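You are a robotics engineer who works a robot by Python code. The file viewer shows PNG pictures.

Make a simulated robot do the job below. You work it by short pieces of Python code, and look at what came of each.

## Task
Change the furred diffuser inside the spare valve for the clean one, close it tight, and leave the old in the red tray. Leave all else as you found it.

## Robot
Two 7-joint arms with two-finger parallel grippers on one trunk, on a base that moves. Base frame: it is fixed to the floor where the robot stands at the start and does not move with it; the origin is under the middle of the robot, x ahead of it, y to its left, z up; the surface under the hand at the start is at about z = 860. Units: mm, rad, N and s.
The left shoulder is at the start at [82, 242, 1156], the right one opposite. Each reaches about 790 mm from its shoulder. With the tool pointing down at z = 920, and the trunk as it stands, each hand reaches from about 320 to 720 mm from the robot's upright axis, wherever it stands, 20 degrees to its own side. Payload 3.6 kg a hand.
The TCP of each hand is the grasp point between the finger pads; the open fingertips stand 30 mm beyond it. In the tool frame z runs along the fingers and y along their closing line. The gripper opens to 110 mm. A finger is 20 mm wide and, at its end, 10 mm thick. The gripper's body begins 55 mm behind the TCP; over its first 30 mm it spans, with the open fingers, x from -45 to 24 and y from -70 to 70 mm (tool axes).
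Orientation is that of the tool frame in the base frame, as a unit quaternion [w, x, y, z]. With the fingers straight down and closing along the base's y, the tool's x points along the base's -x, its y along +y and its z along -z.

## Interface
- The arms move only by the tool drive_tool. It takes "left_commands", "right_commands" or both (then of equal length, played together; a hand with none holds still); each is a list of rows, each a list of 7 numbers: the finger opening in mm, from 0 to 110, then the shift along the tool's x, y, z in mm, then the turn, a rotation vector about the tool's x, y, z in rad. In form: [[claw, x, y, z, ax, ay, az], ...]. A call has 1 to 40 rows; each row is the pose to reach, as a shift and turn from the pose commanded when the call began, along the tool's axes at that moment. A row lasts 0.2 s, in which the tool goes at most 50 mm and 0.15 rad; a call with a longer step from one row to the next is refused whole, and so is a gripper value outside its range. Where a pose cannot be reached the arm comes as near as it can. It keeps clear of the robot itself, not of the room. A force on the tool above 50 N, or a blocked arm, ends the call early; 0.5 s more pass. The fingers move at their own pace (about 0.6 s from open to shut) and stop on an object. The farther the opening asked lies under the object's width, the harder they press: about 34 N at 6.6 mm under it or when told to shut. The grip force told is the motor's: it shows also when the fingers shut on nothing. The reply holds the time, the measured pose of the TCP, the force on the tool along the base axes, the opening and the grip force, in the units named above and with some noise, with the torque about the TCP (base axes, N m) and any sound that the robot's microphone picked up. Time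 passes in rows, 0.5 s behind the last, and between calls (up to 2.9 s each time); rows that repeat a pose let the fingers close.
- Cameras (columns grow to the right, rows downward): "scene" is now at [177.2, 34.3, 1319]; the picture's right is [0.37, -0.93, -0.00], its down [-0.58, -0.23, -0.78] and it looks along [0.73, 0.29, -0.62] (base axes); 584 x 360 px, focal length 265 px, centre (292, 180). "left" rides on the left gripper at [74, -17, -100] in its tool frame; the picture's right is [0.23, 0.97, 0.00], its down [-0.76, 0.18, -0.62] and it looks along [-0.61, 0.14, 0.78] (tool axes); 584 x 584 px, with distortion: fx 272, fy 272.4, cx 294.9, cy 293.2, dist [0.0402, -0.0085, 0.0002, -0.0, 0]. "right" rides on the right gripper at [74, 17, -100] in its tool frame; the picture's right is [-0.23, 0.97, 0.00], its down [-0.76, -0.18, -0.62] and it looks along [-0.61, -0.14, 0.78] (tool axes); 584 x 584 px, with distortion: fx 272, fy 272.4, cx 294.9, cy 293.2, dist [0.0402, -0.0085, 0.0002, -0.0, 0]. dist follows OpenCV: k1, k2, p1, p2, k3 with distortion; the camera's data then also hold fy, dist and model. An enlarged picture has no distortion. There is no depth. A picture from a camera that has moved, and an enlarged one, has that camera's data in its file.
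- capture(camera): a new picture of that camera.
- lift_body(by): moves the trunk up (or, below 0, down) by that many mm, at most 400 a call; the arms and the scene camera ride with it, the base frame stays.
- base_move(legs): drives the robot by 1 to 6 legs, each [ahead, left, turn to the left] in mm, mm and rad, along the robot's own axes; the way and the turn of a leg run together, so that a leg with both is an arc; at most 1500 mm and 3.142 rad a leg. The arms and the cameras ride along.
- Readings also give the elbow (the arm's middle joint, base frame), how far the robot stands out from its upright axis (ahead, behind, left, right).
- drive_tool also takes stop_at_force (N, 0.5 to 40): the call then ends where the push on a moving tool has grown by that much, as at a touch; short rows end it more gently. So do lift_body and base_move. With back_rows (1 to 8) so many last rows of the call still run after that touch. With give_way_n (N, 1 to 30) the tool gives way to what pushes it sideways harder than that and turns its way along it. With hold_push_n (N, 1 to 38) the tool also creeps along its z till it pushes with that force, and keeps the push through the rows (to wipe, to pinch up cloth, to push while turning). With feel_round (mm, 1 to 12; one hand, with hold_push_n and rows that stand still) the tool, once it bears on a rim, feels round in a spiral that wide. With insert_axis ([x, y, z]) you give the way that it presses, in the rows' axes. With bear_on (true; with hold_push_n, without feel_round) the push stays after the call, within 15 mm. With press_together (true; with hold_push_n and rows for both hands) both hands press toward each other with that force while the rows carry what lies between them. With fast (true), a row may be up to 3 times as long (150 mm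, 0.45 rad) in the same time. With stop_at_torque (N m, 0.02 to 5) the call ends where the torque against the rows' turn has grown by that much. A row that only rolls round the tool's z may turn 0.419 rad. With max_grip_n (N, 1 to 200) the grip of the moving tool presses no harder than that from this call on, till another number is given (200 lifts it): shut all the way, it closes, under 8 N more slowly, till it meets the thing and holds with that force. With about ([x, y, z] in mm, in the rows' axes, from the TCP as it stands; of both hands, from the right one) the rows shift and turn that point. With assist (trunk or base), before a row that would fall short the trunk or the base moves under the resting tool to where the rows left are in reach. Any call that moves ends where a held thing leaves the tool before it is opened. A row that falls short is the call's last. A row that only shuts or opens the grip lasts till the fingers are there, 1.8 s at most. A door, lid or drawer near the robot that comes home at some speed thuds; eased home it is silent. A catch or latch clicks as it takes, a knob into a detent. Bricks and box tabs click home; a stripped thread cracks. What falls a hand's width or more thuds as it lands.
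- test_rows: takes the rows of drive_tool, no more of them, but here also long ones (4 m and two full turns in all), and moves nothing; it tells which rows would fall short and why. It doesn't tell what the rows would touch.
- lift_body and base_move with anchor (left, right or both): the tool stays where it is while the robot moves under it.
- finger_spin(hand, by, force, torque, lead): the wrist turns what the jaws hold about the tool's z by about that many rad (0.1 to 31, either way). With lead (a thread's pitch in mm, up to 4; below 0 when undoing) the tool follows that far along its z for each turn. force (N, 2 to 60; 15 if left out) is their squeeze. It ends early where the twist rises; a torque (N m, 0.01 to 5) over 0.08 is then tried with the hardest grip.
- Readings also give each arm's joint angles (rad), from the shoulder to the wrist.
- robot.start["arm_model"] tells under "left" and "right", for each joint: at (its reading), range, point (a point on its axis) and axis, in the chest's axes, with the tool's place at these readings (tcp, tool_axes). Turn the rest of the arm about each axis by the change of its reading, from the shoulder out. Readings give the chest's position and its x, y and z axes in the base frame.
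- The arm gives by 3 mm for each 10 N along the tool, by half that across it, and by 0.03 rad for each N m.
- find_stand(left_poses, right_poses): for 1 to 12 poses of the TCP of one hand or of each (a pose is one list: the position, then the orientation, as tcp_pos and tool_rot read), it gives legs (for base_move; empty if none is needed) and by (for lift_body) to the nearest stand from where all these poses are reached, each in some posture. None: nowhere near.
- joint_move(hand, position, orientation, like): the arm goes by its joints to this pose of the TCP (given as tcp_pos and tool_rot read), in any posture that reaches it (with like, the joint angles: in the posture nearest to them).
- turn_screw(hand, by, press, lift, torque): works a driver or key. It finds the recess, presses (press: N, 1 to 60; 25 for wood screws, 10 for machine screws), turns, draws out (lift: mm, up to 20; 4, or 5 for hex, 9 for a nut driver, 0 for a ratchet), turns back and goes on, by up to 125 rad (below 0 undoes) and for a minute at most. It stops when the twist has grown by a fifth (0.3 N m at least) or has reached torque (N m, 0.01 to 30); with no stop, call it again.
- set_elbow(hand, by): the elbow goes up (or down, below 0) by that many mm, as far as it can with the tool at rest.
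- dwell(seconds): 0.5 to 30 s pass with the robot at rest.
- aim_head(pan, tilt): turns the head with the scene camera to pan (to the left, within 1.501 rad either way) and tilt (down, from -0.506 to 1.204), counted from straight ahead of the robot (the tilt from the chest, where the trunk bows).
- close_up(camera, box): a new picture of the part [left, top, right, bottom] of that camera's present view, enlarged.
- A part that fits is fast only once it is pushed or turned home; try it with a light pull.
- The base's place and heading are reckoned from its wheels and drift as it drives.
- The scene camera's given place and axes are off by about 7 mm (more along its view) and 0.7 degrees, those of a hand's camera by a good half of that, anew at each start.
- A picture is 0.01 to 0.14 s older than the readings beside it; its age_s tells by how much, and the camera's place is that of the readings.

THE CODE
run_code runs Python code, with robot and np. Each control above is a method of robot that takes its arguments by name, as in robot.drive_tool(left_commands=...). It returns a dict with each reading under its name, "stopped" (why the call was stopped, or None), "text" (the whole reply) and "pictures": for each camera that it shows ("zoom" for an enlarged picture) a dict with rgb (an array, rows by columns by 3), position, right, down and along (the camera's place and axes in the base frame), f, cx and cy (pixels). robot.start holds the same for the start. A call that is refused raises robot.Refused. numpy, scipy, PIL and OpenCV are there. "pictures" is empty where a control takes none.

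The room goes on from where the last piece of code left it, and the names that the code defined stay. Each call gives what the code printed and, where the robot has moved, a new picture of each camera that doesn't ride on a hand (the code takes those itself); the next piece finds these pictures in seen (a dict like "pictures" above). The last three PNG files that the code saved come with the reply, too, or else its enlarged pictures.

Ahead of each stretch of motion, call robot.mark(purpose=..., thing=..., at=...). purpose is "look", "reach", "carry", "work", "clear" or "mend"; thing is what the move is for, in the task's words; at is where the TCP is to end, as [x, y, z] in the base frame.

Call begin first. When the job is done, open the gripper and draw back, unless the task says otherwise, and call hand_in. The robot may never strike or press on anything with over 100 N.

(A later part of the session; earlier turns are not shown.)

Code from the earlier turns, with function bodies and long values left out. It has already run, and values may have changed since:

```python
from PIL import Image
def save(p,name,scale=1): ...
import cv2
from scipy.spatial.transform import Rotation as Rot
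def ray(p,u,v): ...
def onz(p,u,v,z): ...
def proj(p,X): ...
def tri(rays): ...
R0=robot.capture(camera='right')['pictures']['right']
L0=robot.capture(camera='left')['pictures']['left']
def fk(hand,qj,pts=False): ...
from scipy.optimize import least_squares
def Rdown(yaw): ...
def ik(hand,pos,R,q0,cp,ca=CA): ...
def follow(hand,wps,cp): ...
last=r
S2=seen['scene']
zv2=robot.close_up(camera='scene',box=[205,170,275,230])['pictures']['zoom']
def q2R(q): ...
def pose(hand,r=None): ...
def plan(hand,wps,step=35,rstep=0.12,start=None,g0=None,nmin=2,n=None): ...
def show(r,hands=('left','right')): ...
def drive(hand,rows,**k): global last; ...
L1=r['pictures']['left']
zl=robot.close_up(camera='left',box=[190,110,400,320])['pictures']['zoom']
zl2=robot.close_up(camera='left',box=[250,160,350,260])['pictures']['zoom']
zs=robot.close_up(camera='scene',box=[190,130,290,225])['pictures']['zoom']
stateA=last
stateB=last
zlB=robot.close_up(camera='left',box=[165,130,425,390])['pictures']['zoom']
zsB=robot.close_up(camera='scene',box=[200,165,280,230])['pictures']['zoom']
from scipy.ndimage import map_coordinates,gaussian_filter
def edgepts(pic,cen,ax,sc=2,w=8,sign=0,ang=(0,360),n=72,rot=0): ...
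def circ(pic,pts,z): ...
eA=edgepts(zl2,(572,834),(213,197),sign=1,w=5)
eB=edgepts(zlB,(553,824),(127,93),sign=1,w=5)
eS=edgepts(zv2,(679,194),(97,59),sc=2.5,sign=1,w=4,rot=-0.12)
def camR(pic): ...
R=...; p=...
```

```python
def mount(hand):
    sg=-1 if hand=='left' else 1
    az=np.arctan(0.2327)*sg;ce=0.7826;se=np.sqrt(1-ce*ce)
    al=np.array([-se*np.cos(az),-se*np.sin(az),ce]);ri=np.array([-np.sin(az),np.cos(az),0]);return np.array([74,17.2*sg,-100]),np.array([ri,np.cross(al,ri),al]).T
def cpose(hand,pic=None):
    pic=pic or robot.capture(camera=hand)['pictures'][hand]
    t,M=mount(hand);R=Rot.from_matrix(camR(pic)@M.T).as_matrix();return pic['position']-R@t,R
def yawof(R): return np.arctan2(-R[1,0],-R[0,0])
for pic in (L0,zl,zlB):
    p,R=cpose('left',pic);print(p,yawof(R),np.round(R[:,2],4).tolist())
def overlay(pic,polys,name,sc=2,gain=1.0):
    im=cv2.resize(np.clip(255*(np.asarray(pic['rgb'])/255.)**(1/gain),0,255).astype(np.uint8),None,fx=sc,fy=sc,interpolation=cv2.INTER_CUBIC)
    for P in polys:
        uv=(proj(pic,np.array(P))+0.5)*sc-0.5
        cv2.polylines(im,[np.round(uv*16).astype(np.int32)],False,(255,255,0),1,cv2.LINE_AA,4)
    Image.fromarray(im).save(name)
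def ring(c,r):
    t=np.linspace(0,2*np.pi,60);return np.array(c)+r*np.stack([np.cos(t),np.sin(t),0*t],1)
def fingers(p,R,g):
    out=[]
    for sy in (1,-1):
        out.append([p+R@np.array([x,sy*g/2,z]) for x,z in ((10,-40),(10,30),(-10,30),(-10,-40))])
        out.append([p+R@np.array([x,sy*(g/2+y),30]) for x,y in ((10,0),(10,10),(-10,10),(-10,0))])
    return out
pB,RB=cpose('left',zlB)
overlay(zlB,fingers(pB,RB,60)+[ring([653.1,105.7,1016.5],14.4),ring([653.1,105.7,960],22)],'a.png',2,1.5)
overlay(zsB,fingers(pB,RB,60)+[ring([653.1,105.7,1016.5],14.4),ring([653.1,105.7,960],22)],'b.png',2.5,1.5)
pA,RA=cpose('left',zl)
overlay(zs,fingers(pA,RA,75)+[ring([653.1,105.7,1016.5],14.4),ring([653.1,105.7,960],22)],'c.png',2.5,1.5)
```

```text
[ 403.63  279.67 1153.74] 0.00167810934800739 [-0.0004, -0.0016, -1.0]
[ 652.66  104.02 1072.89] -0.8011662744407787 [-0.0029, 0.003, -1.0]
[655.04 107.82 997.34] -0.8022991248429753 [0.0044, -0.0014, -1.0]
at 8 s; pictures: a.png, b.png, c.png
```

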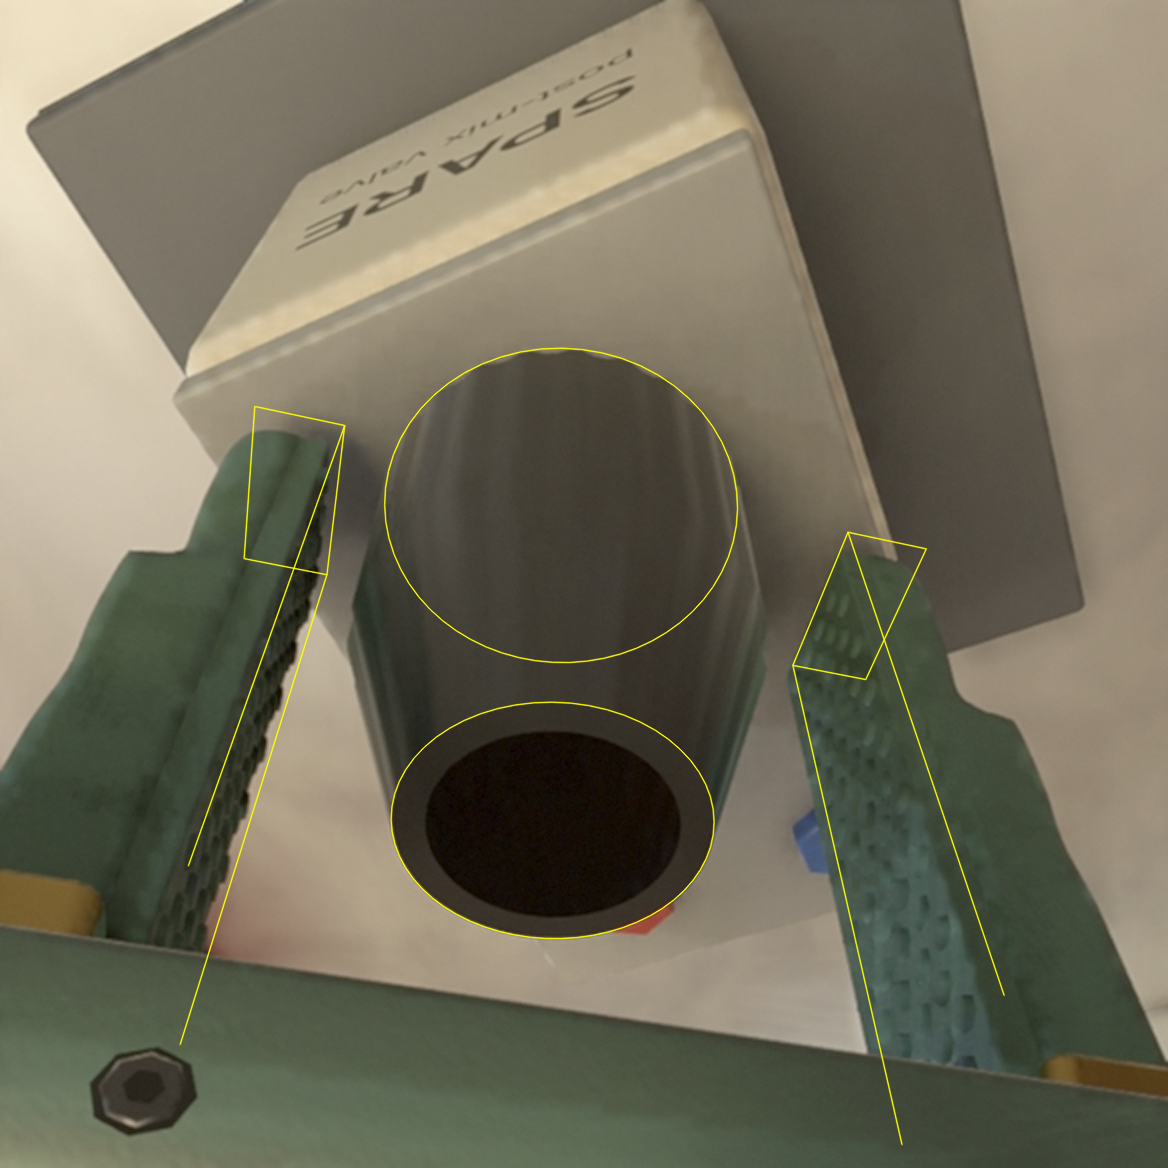

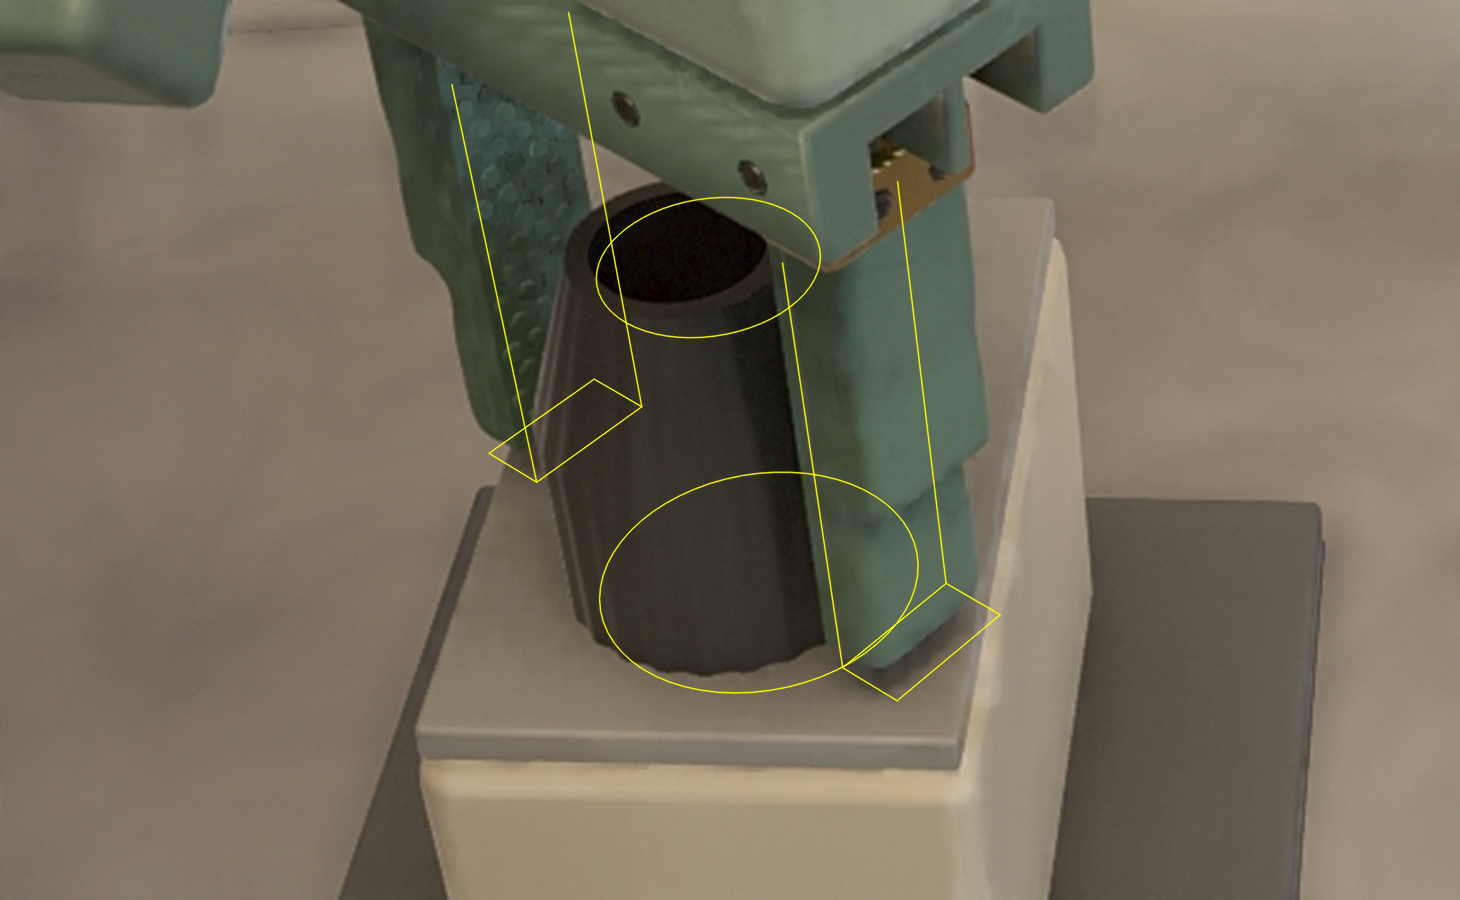

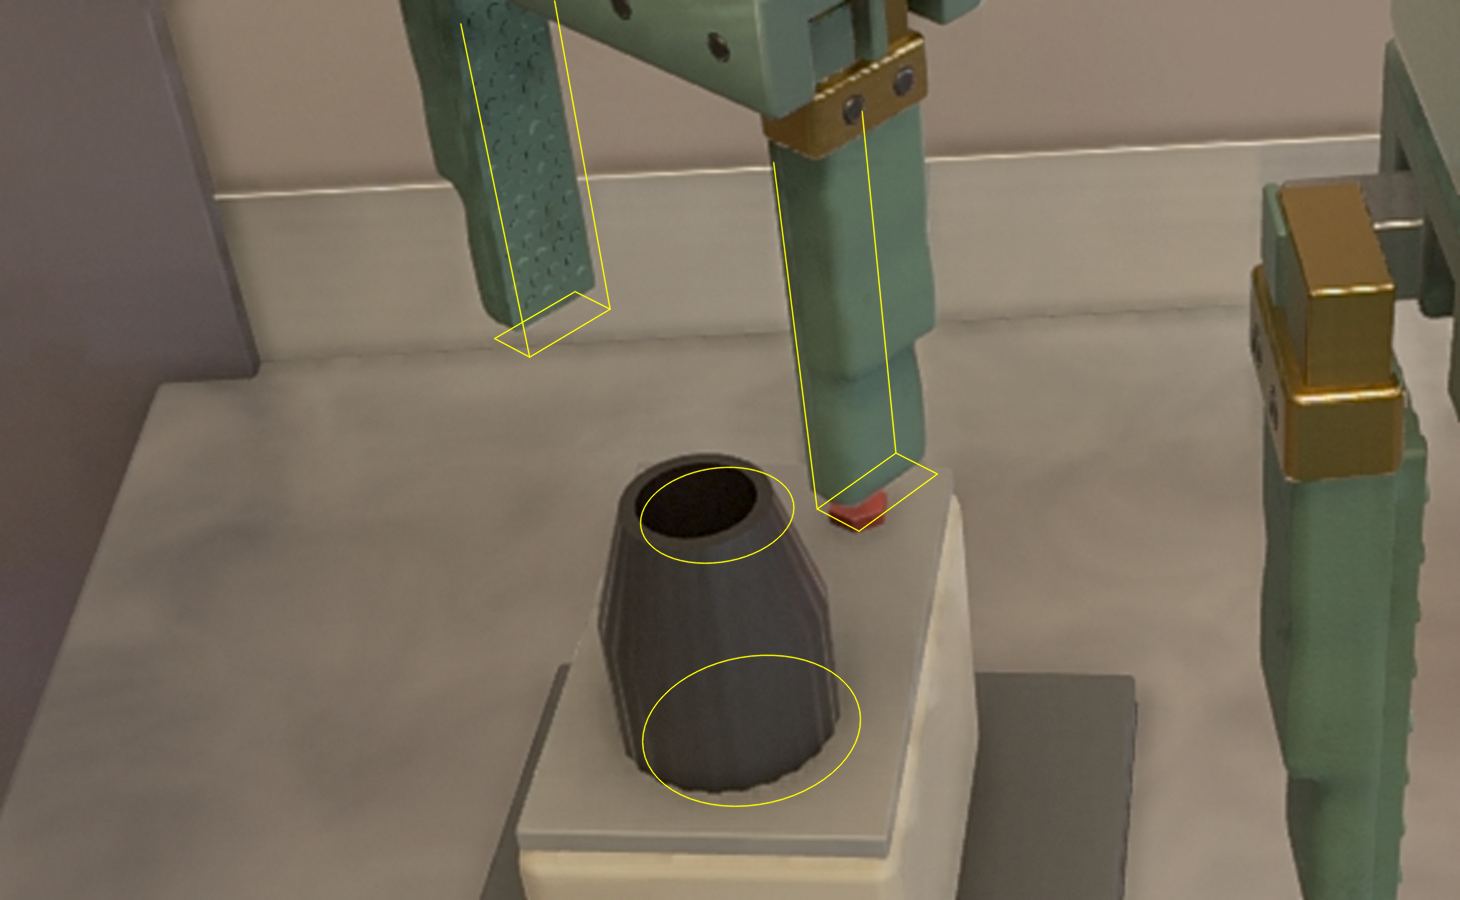

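```python
def rel(R,d,g,rz=0): return [float(g)]+[float(a) for a in R.T@np.array(d,float)]+[0,0,float(rz)]
d=[-3.0,-0.1,0]
robot.mark(purpose='reach',thing='nozzle of the spare valve',at=[652,107.7,997])
drive('left',[rel(RB,d,53),rel(RB,d,48),rel(RB,d,30),rel(RB,d,30),rel(RB,d,30)])
pG,RG=cpose('left');print(pG,yawof(RG),RG[:,2]*1000)
zlC=robot.close_up(camera='left',box=[165,130,425,390])['pictures']['zoom']; save(zlC,'a.png',2)
zsC=robot.close_up(camera='scene',box=[200,165,280,230])['pictures']['zoom']; save(zsC,'c.png',2)
```

```text
t 9.9 stopped: None
left [652.  110.  998.5] yaw -0.804 z-axis [0.0018, -0.0008, -1.0] F [1.0, -2.3, -2.8] T [-0.01, -0.05, 0.05] gap 42.8 grip 33.7 q [1.77, 0.173, -1.499, 1.234, 2.238, -2.019, 0.934]
  > left_mean force: [0.21, -1.15, -0.31]
  > right_mean force: [-0.07, -0.13, 0.14]
  > left joints allow a turn about the tool's z of: [4.363, -2.618]
[653.24 107.97 998.26] -0.8040011012098033 [   4.13   -4.74 -999.98]
at 10 s; pictures: scene, a.png, c.png
```

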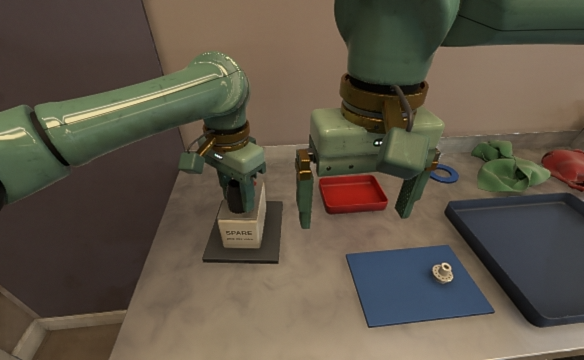

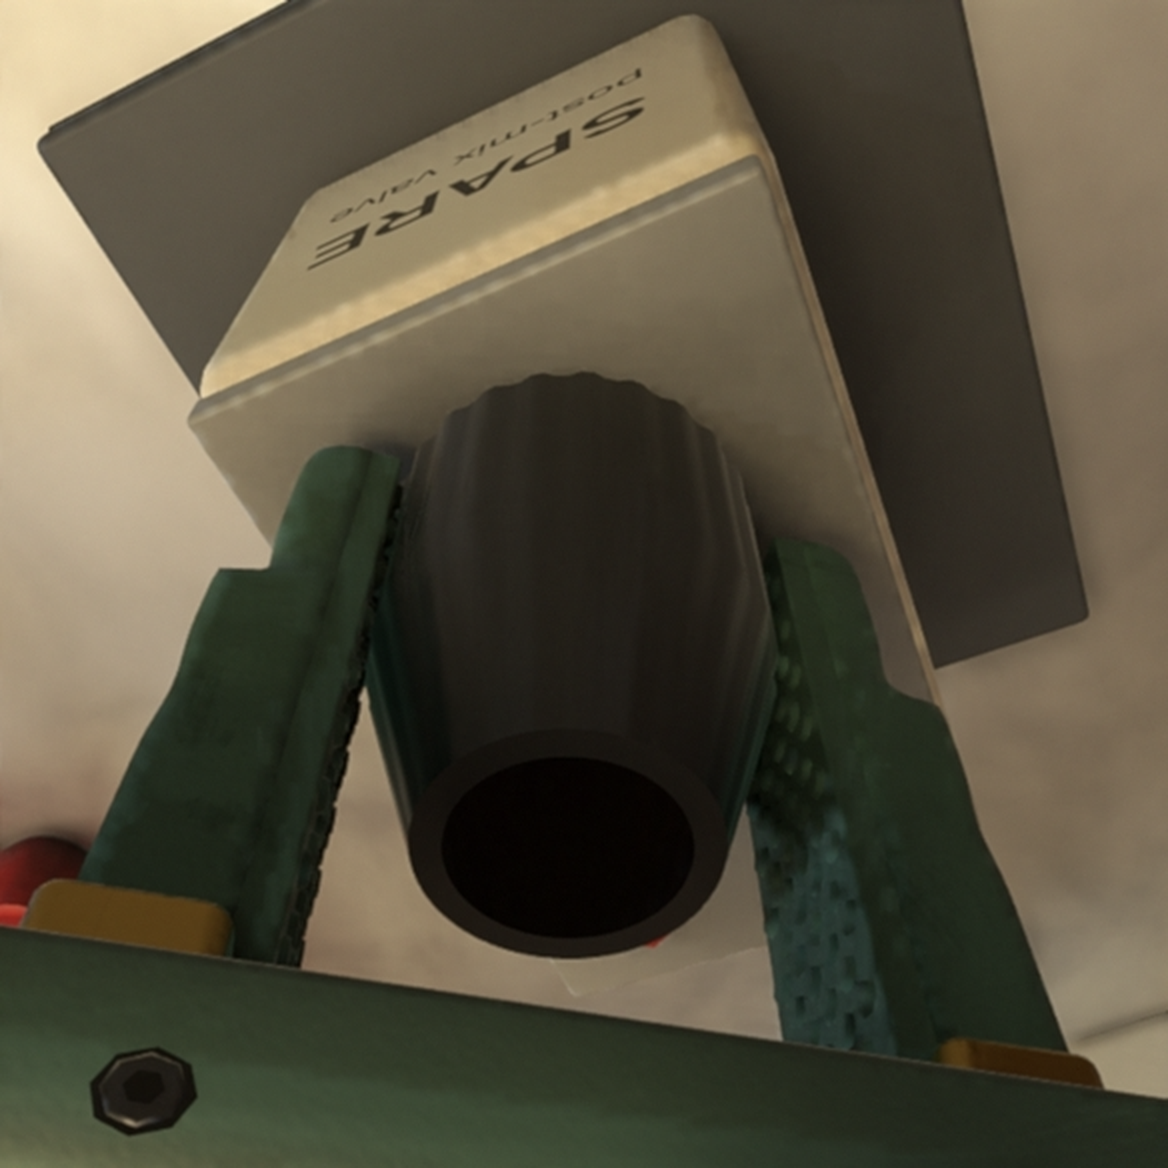

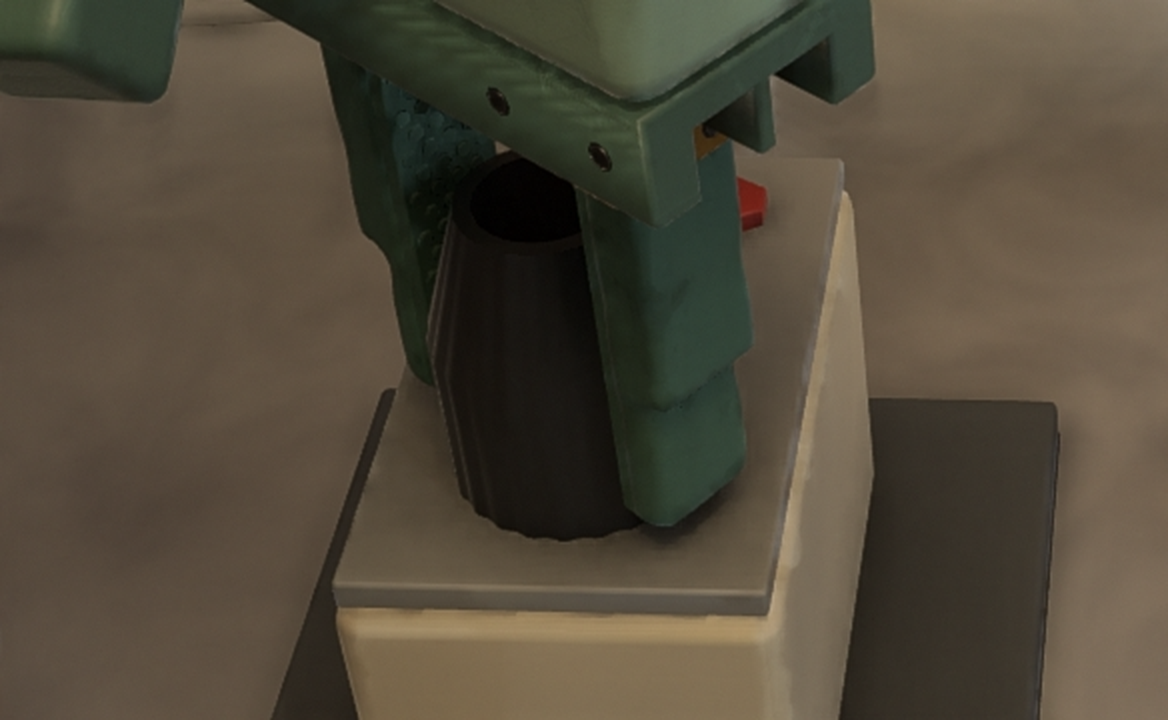

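```python
robot.mark(purpose='work',thing='nozzle of the spare valve',at=[653,108,998])
drive('left',[[30,0,0,0,0,0,-0.08*k] for k in range(1,8)],stop_at_torque=0.9)
p,R=cpose('left');print(p,yawof(R),R[:,2]*1000)
def views(h='left'):
    a=robot.close_up(camera=h,box=[165,130,425,390])['pictures']['zoom']; save(a,'a.png',1.5)
    b=robot.close_up(camera='scene',box=[200,165,280,230])['pictures']['zoom']; save(b,'c.png',2)
    return a,b
zlD,zsD=views()
```

```text
t 11.6 stopped: None
left [651.8 109.6 998.8] yaw -0.247 z-axis [0.0037, -0.0025, -1.0] F [1.1, -2.5, -0.3] T [0.01, -0.06, -0.06] gap 42.8 grip 34.5 q [1.84, 0.171, -1.611, 1.232, 2.281, -1.916, 1.435]
  > left joints allow a turn about the tool's z of: [4.887, -2.094]
[653.42 107.11 997.23] -0.24625398776982005 [   5.58   -1.3  -999.98]
at 12 s; pictures: scene, a.png, c.png
```

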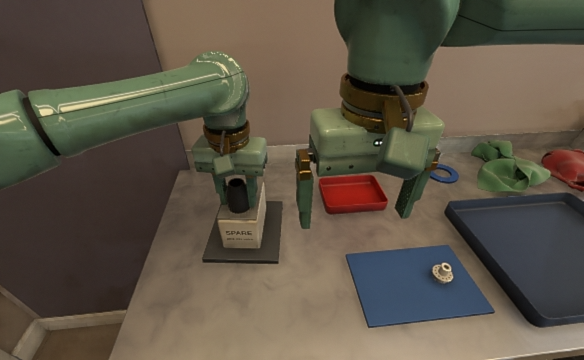

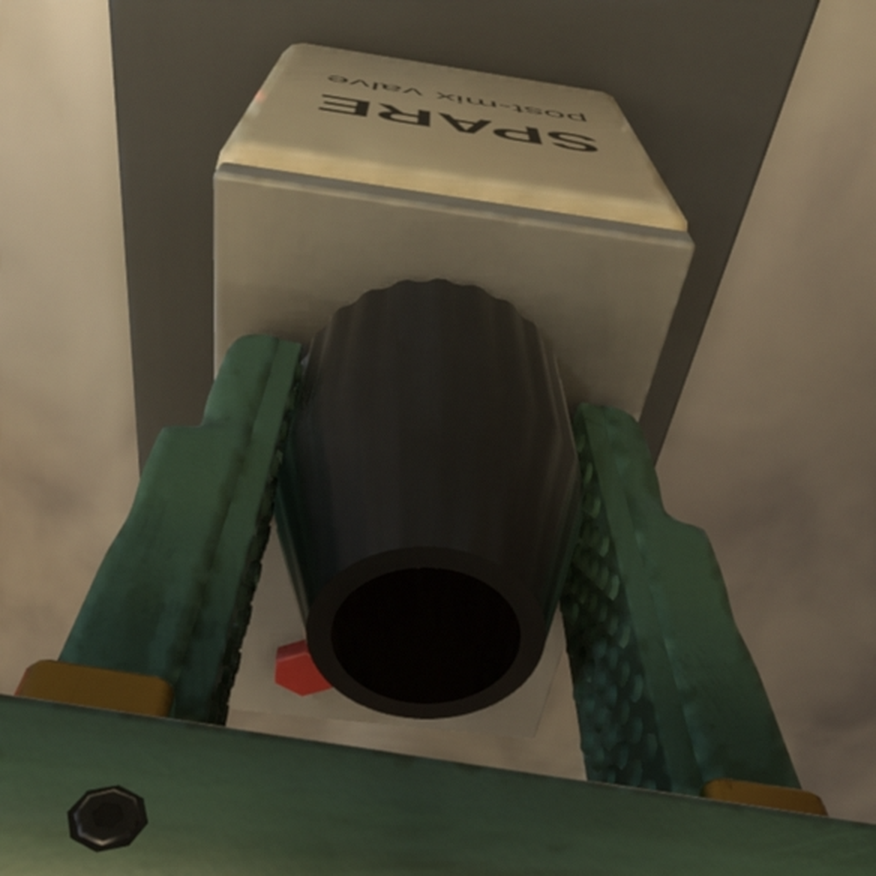

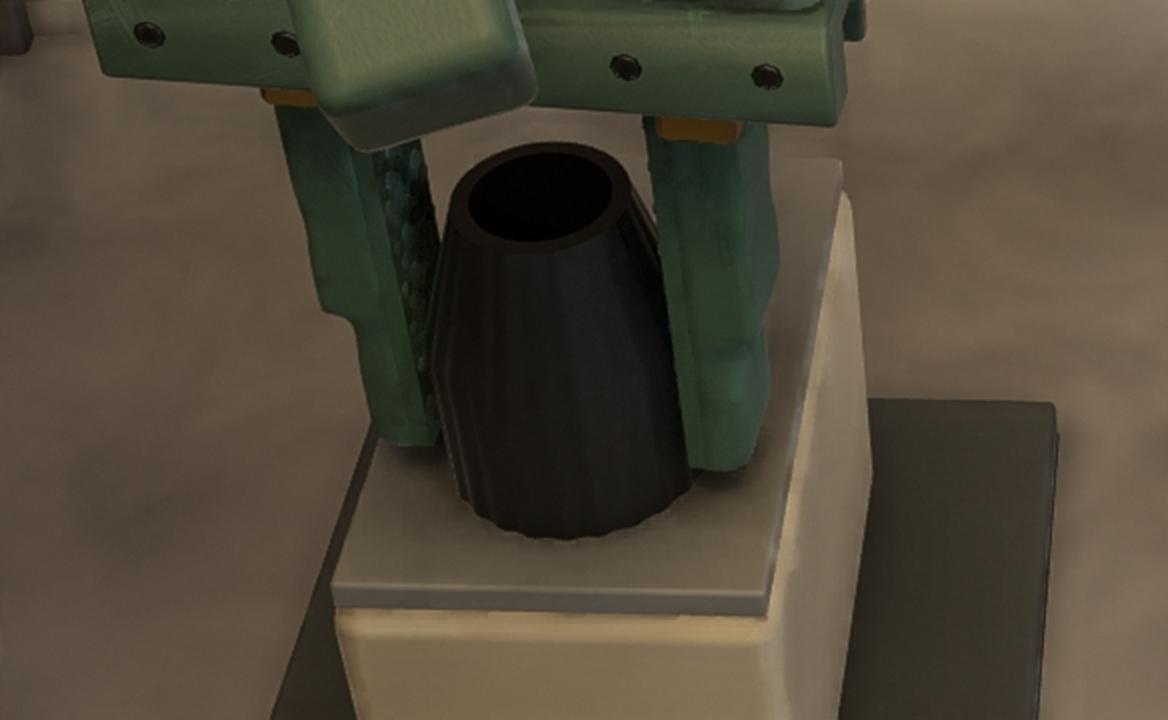

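```python
drive('left',[[30,0,0,0,0,0,-0.08*k] for k in range(1,17)],stop_at_torque=0.25)
p,R=cpose('left');print(p,yawof(R),R[:,2]*1000)
zlE,zsE=views()
```

```text
t 15.2 stopped: None
left [653.4 107.4 998.3] yaw 1.038 z-axis [-0.001, 0.0017, -1.0] F [1.2, -3.4, -0.5] T [0.04, -0.02, -0.06] gap 42.8 grip 33.9 q [1.995, 0.14, -1.871, 1.222, 2.414, -1.698, 2.578]
  > left joints allow a turn about the tool's z of: [6.109, -0.698]
[652.96 107.81 998.49] 1.0378938717183348 [   -0.22     1.38 -1000.  ]
at 15 s; pictures: scene, a.png, c.png
```

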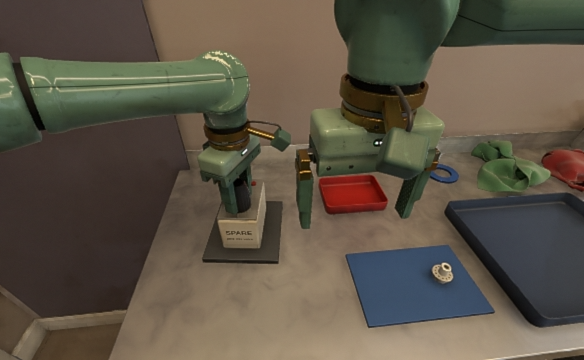

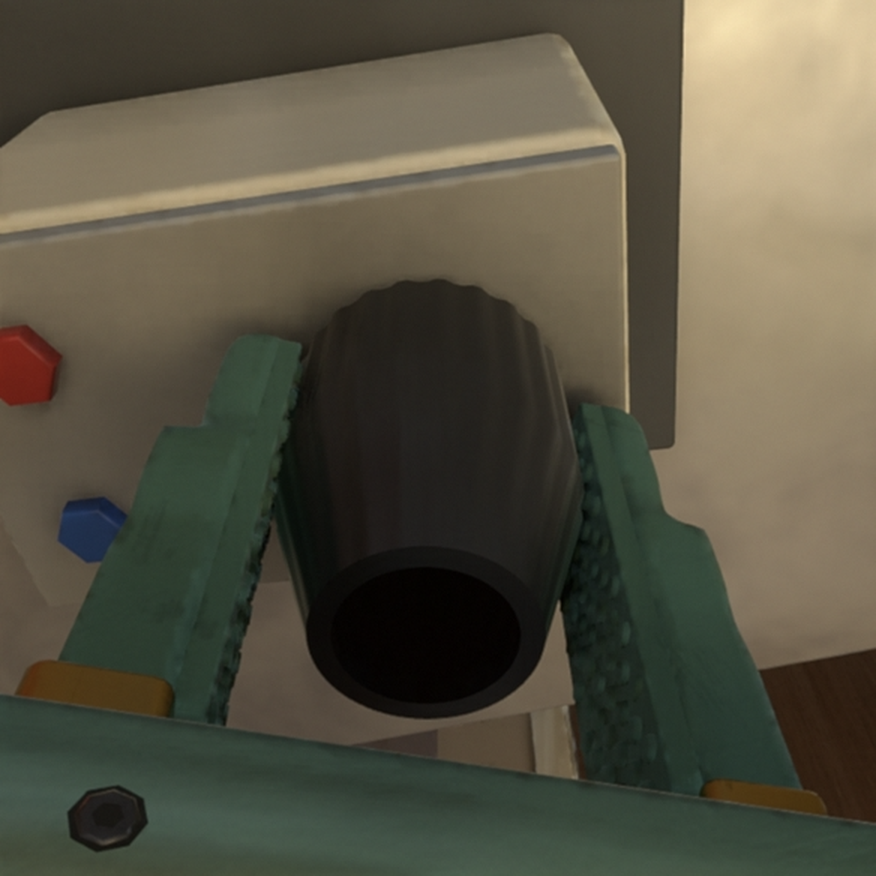

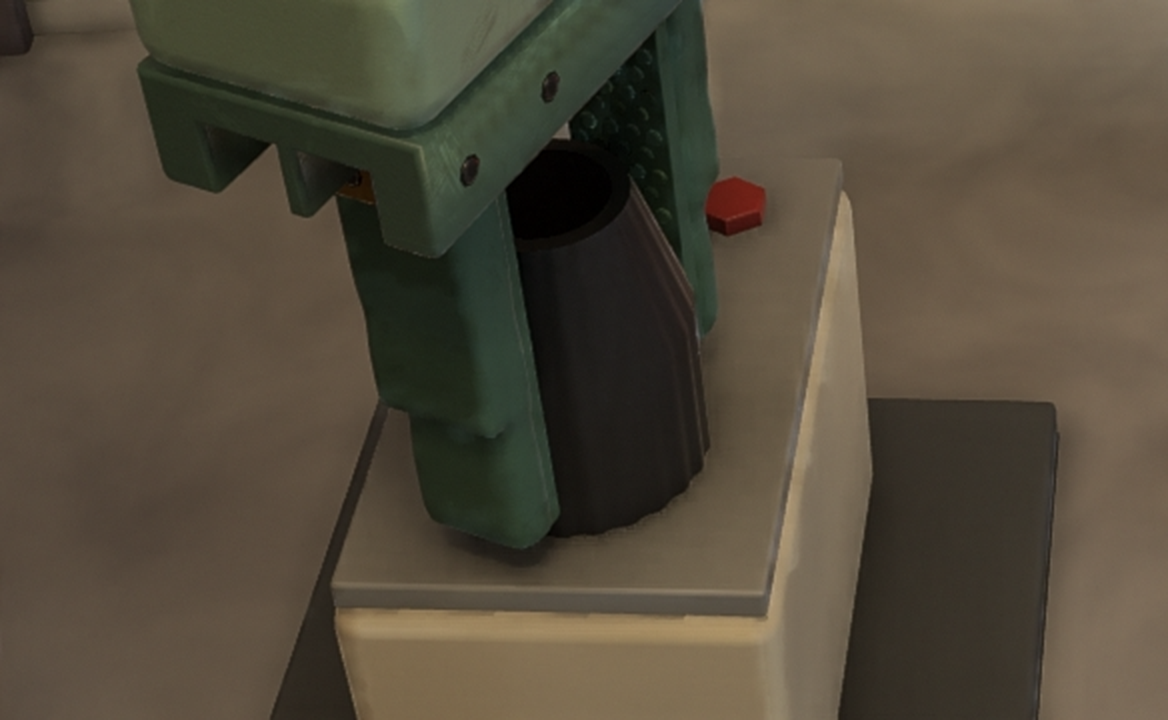

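```python
def arc(pic,cen,ang):
    return edgepts(pic,cen,(72,44),sc=2,sign=1,w=4,rot=-0.12,ang=ang,n=30)
def circr(pic,pts,z,r):
    X=np.array([onz(pic,u,v,z)[:2] for u,v in pts])
    s=least_squares(lambda x:np.linalg.norm(X-x[:2],axis=1)-r,[655,109],loss='soft_l1',f_scale=0.05);return s.x
for pic,c,a in ((zsB,(540,198),(10,220)),(zsD,(540,197),(0,360)),(zsE,(540,194),(-50,100))):
    print(circr(pic,arc(pic,c,a),1018,11.5),pic['position'])
g=lambda p:np.asarray(p['rgb'],np.float32).mean(2)
for pic in (zsD,zsE): print(cv2.phaseCorrelate(g(zsB)[280:360,150:450],g(pic)[280:360,150:450]))
```

```text
[655.77 109.48] [ 273.5   67.  1318.8]
[656.32 109.29] [ 273.9   66.4 1318.8]
[657.03 109.27] [ 273.8   66.4 1318.8]
((-0.5397805463252325, 0.109964488274791), 0.768478422164917)
((-0.6203872390636036, 0.09128583992157502), 0.6860428578058878)
at 15 s; pictures: none, as the robot has not moved
```

```python
robot.mark(purpose='work',thing='nozzle of the spare valve',at=[653,108,1003])
last=robot.finger_spin(hand='left',by=-14,force=20,lead=-3);show(last,('left',))
p,R=cpose('left');print(p,yawof(R),R[:,2]*1000)
zlF,zsF=views()
```

```text
t 46.2 stopped: it has come off its thread and is still held
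left [ 652.1  108.9 1008.6] yaw 1.402 z-axis [-0.0065, 0.0076, -0.9999] F [-0.8, -0.2, -0.2] T [0.01, 0.01, 0.0] gap 43.0 grip 18.1 q [2.079, 0.11, -1.981, 1.21, 2.513, -1.641, 2.878]
  > fingers rolled: -12.915
  > strokes: 5
  > stopped: it has come off its thread and is still held
[ 652.82  108.73 1009.23] 1.4003715550298288 [  -5.81    7.87 -999.95]
at 46 s; pictures: scene, a.png, c.png
```

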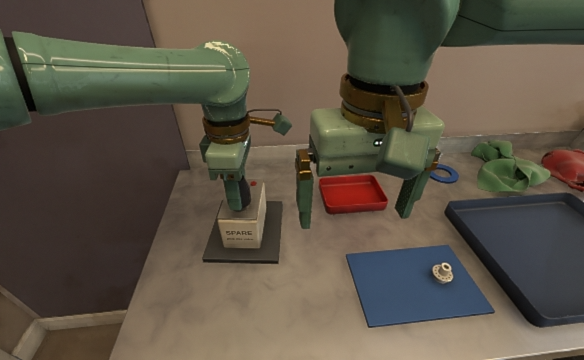

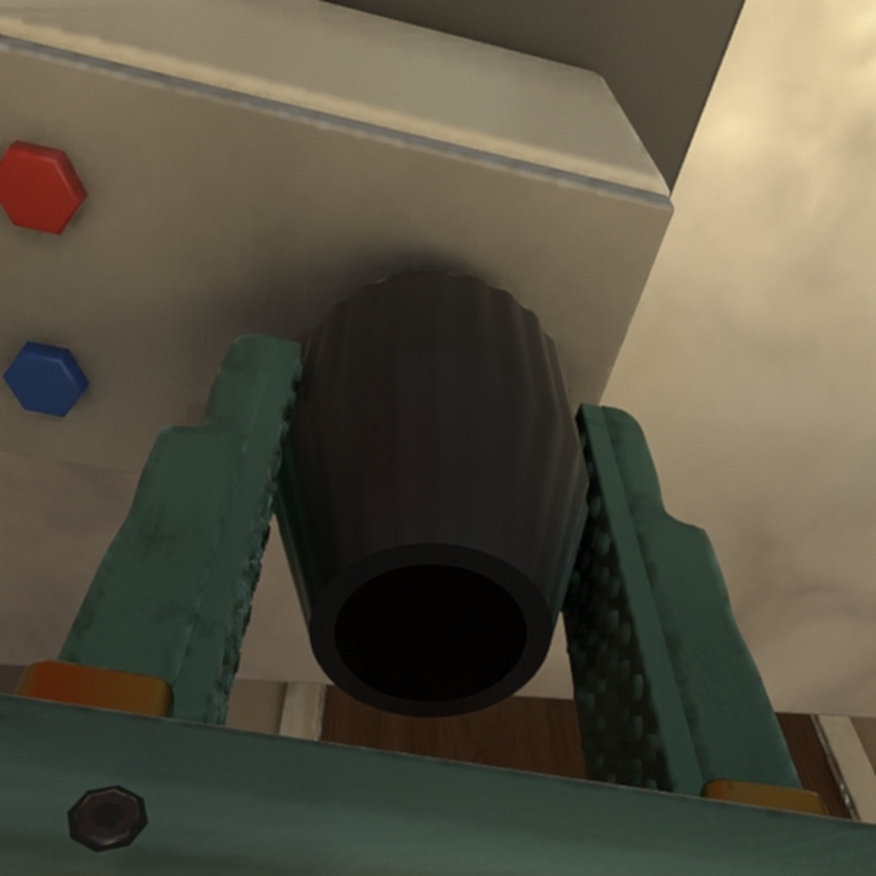

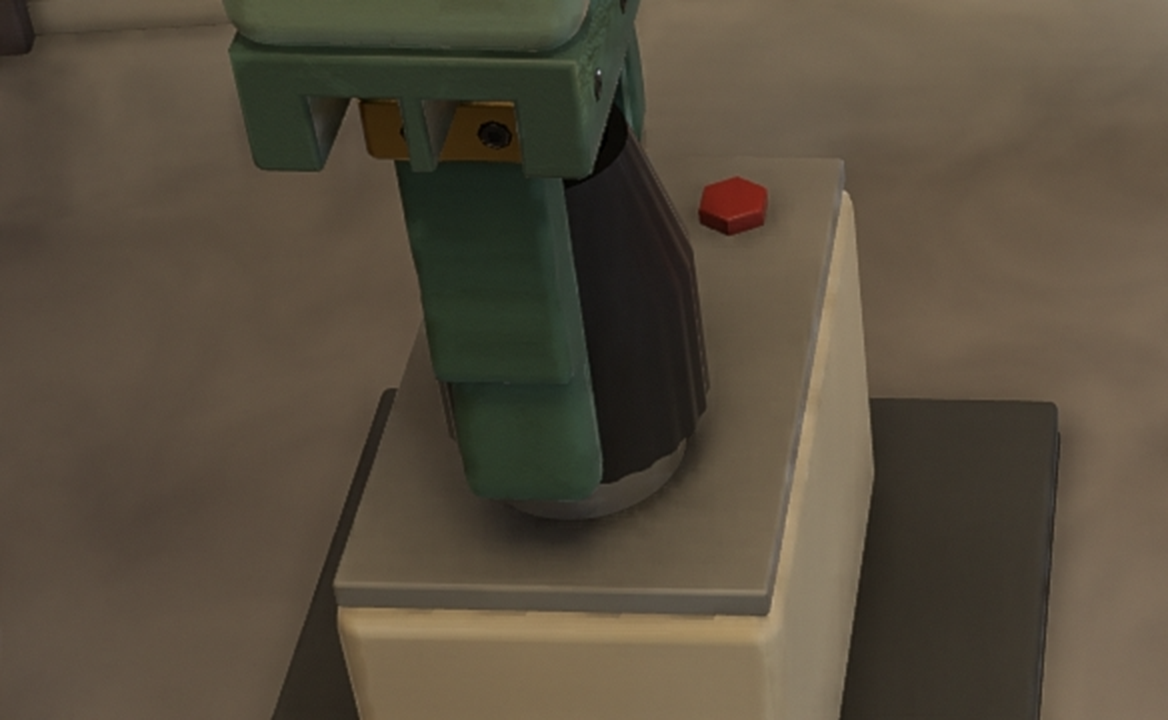

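```python
pOff,ROff=cpose('left')
robot.mark(purpose='carry',thing='nozzle of the spare valve',at=[610,330,1075])
up=[rel(ROff,[0,0,z],30) for z in (4,12,24,38,52)]
rows=plan('left',[([645,150,1075],1.35,30),([610,330,1075],1.2,30)],start=(pOff+[0,0,52],ROff),g0=30)
rows=up+[[r[0]]+list(np.array(r[1:4])+up[-1][1:4])+r[4:] for r in rows]
print(robot.test_rows(left_commands=rows)['text'])
drive('left',rows)
zs3=robot.close_up(camera='scene',box=[212,180,268,222])['pictures']['zoom']; save(zs3,'c.png',2.5)
zlP=robot.close_up(camera='left',box=[165,130,425,390])['pictures']['zoom']; save(zlP,'a.png',1.5)
```

```text
every row is in reach
t 49.4 stopped: None
left [ 607.2  331.  1074.7] yaw 1.201 z-axis [0.0044, 0.0006, -1.0] F [-0.1, 0.1, 0.9] T [-0.05, -0.04, -0.01] gap 42.6 grip 33.2 q [2.274, 0.78, -1.967, 1.676, 2.517, -1.847, 2.601]
  > left joints allow a turn about the tool's z of: [6.283, -0.698]
at 49 s; pictures: scene, c.png, a.png
```

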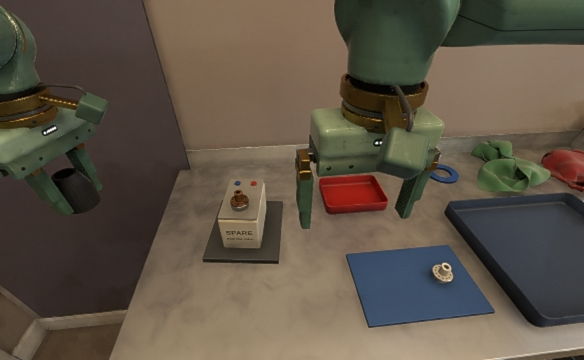

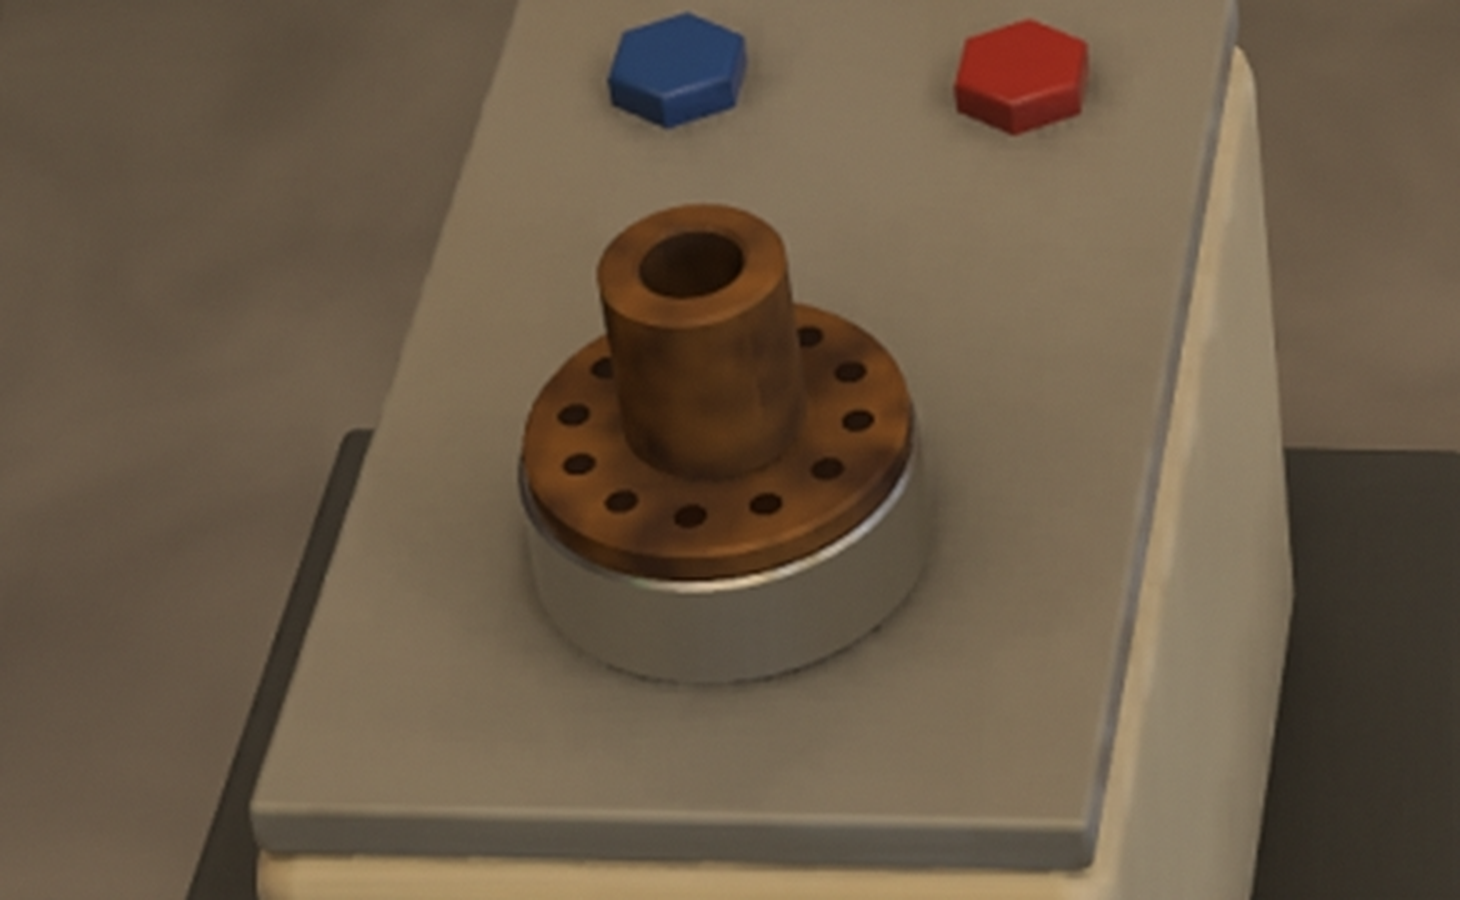

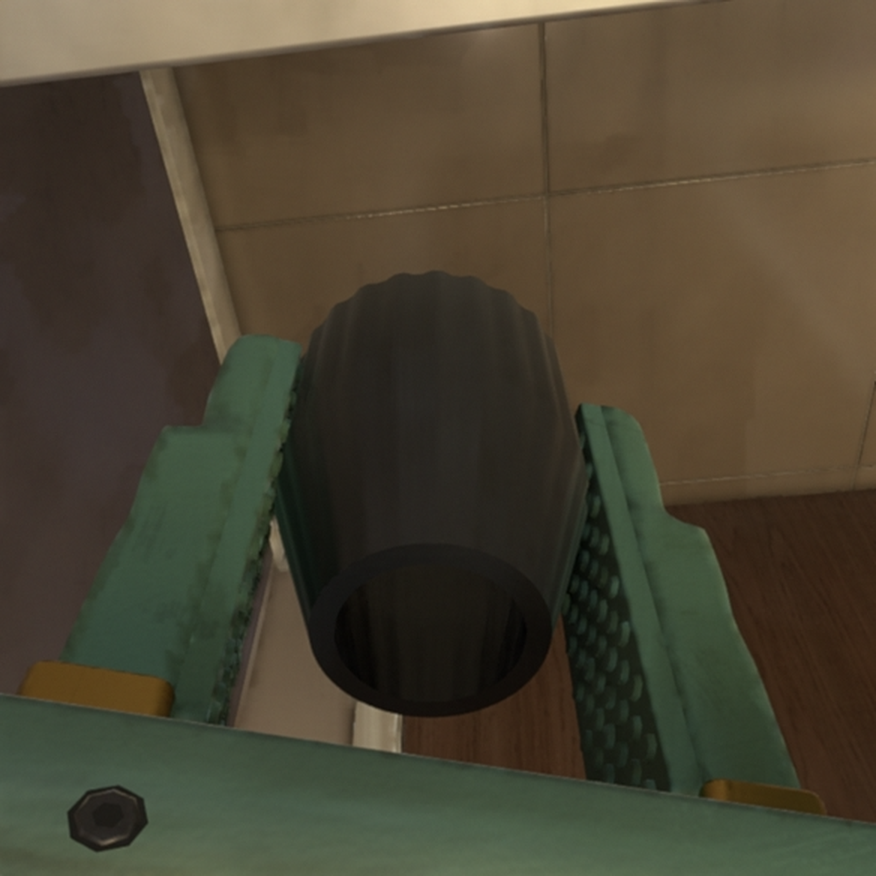

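```python
def zat(pic,u,v,xy):
    o,d=ray(pic,u,v);t=np.dot(np.array(xy)-o[:2],d[:2])/np.dot(d[:2],d[:2]);return o+t*d
AXs=[656.3,109.3]
eT=edgepts(zs3,(692,264),(52,33),sc=2.5,sign=1,w=3,rot=-0.12)
eF=edgepts(zs3,(717,430),(194,128),sc=2.5,sign=-1,w=3,rot=-0.14,ang=(20,170))
print('top',zat(zs3,*eT.mean(0),AXs),'flange',zat(zs3,716/2.5,426/2.5,AXs))
for z in (990,992,994): print(z,circ(zs3,eT,z))
overlay(zs3,[ring(AXs+[992.3],8),ring(AXs+[974.5],17),ring(AXs+[972],17.8),ring(AXs+[960],18)],'b.png',2.5,1.3)
pR,RR=cpose('right')
robot.mark(purpose='reach',thing='furred diffuser',at=[653,108,1045])
rows=plan('right',[([635,92,1075],-0.25,45),([653,108,1045],-0.25,40)],start=(pR,RR))
print(robot.test_rows(right_commands=rows)['text'])
drive('right',rows)
zrA=robot.close_up(camera='right',box=[205,140,385,320])['pictures']['zoom']
p,R=cpose('right',zrA);print(p,yawof(R),R[:,2]*1000)
overlay(zrA,fingers(p,R,40)+[ring([653,108,990],8),ring([653,108,972],17)],'a.png',2,1.3)
zsA=robot.close_up(camera='scene',box=[200,165,280,230])['pictures']['zoom']
overlay(zsA,fingers(p,R,40)+[ring([653,108,990],8),ring([653,108,972],17)],'c.png',2.5,1.3)
```

```text
top [656.33 109.04 994.57] flange [656.31 109.21 975.49]
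990 [661.71 109.68   4.54   0.03]
992 [659.34 109.42   4.51   0.03]
994 [656.98 109.16   4.48   0.03]
every row is in reach
t 52.9 stopped: None
right [ 653.8  108.7 1046.2] yaw -0.249 z-axis [-0.002, 0.0002, -1.0] F [-0.1, 0.3, -0.4] T [0.01, -0.02, 0.0] gap 39.3 grip 0.1 q [2.047, -0.049, -1.833, 0.988, -1.745, 1.833, -2.489]
  > right joints allow a turn about the tool's z of: [5.585, -0.524]
[ 653.35  108.25 1044.29] -0.2487545241101236 [    0.58     1.4  -1000.  ]
at 53 s; pictures: scene, b.png, a.png, c.png
```

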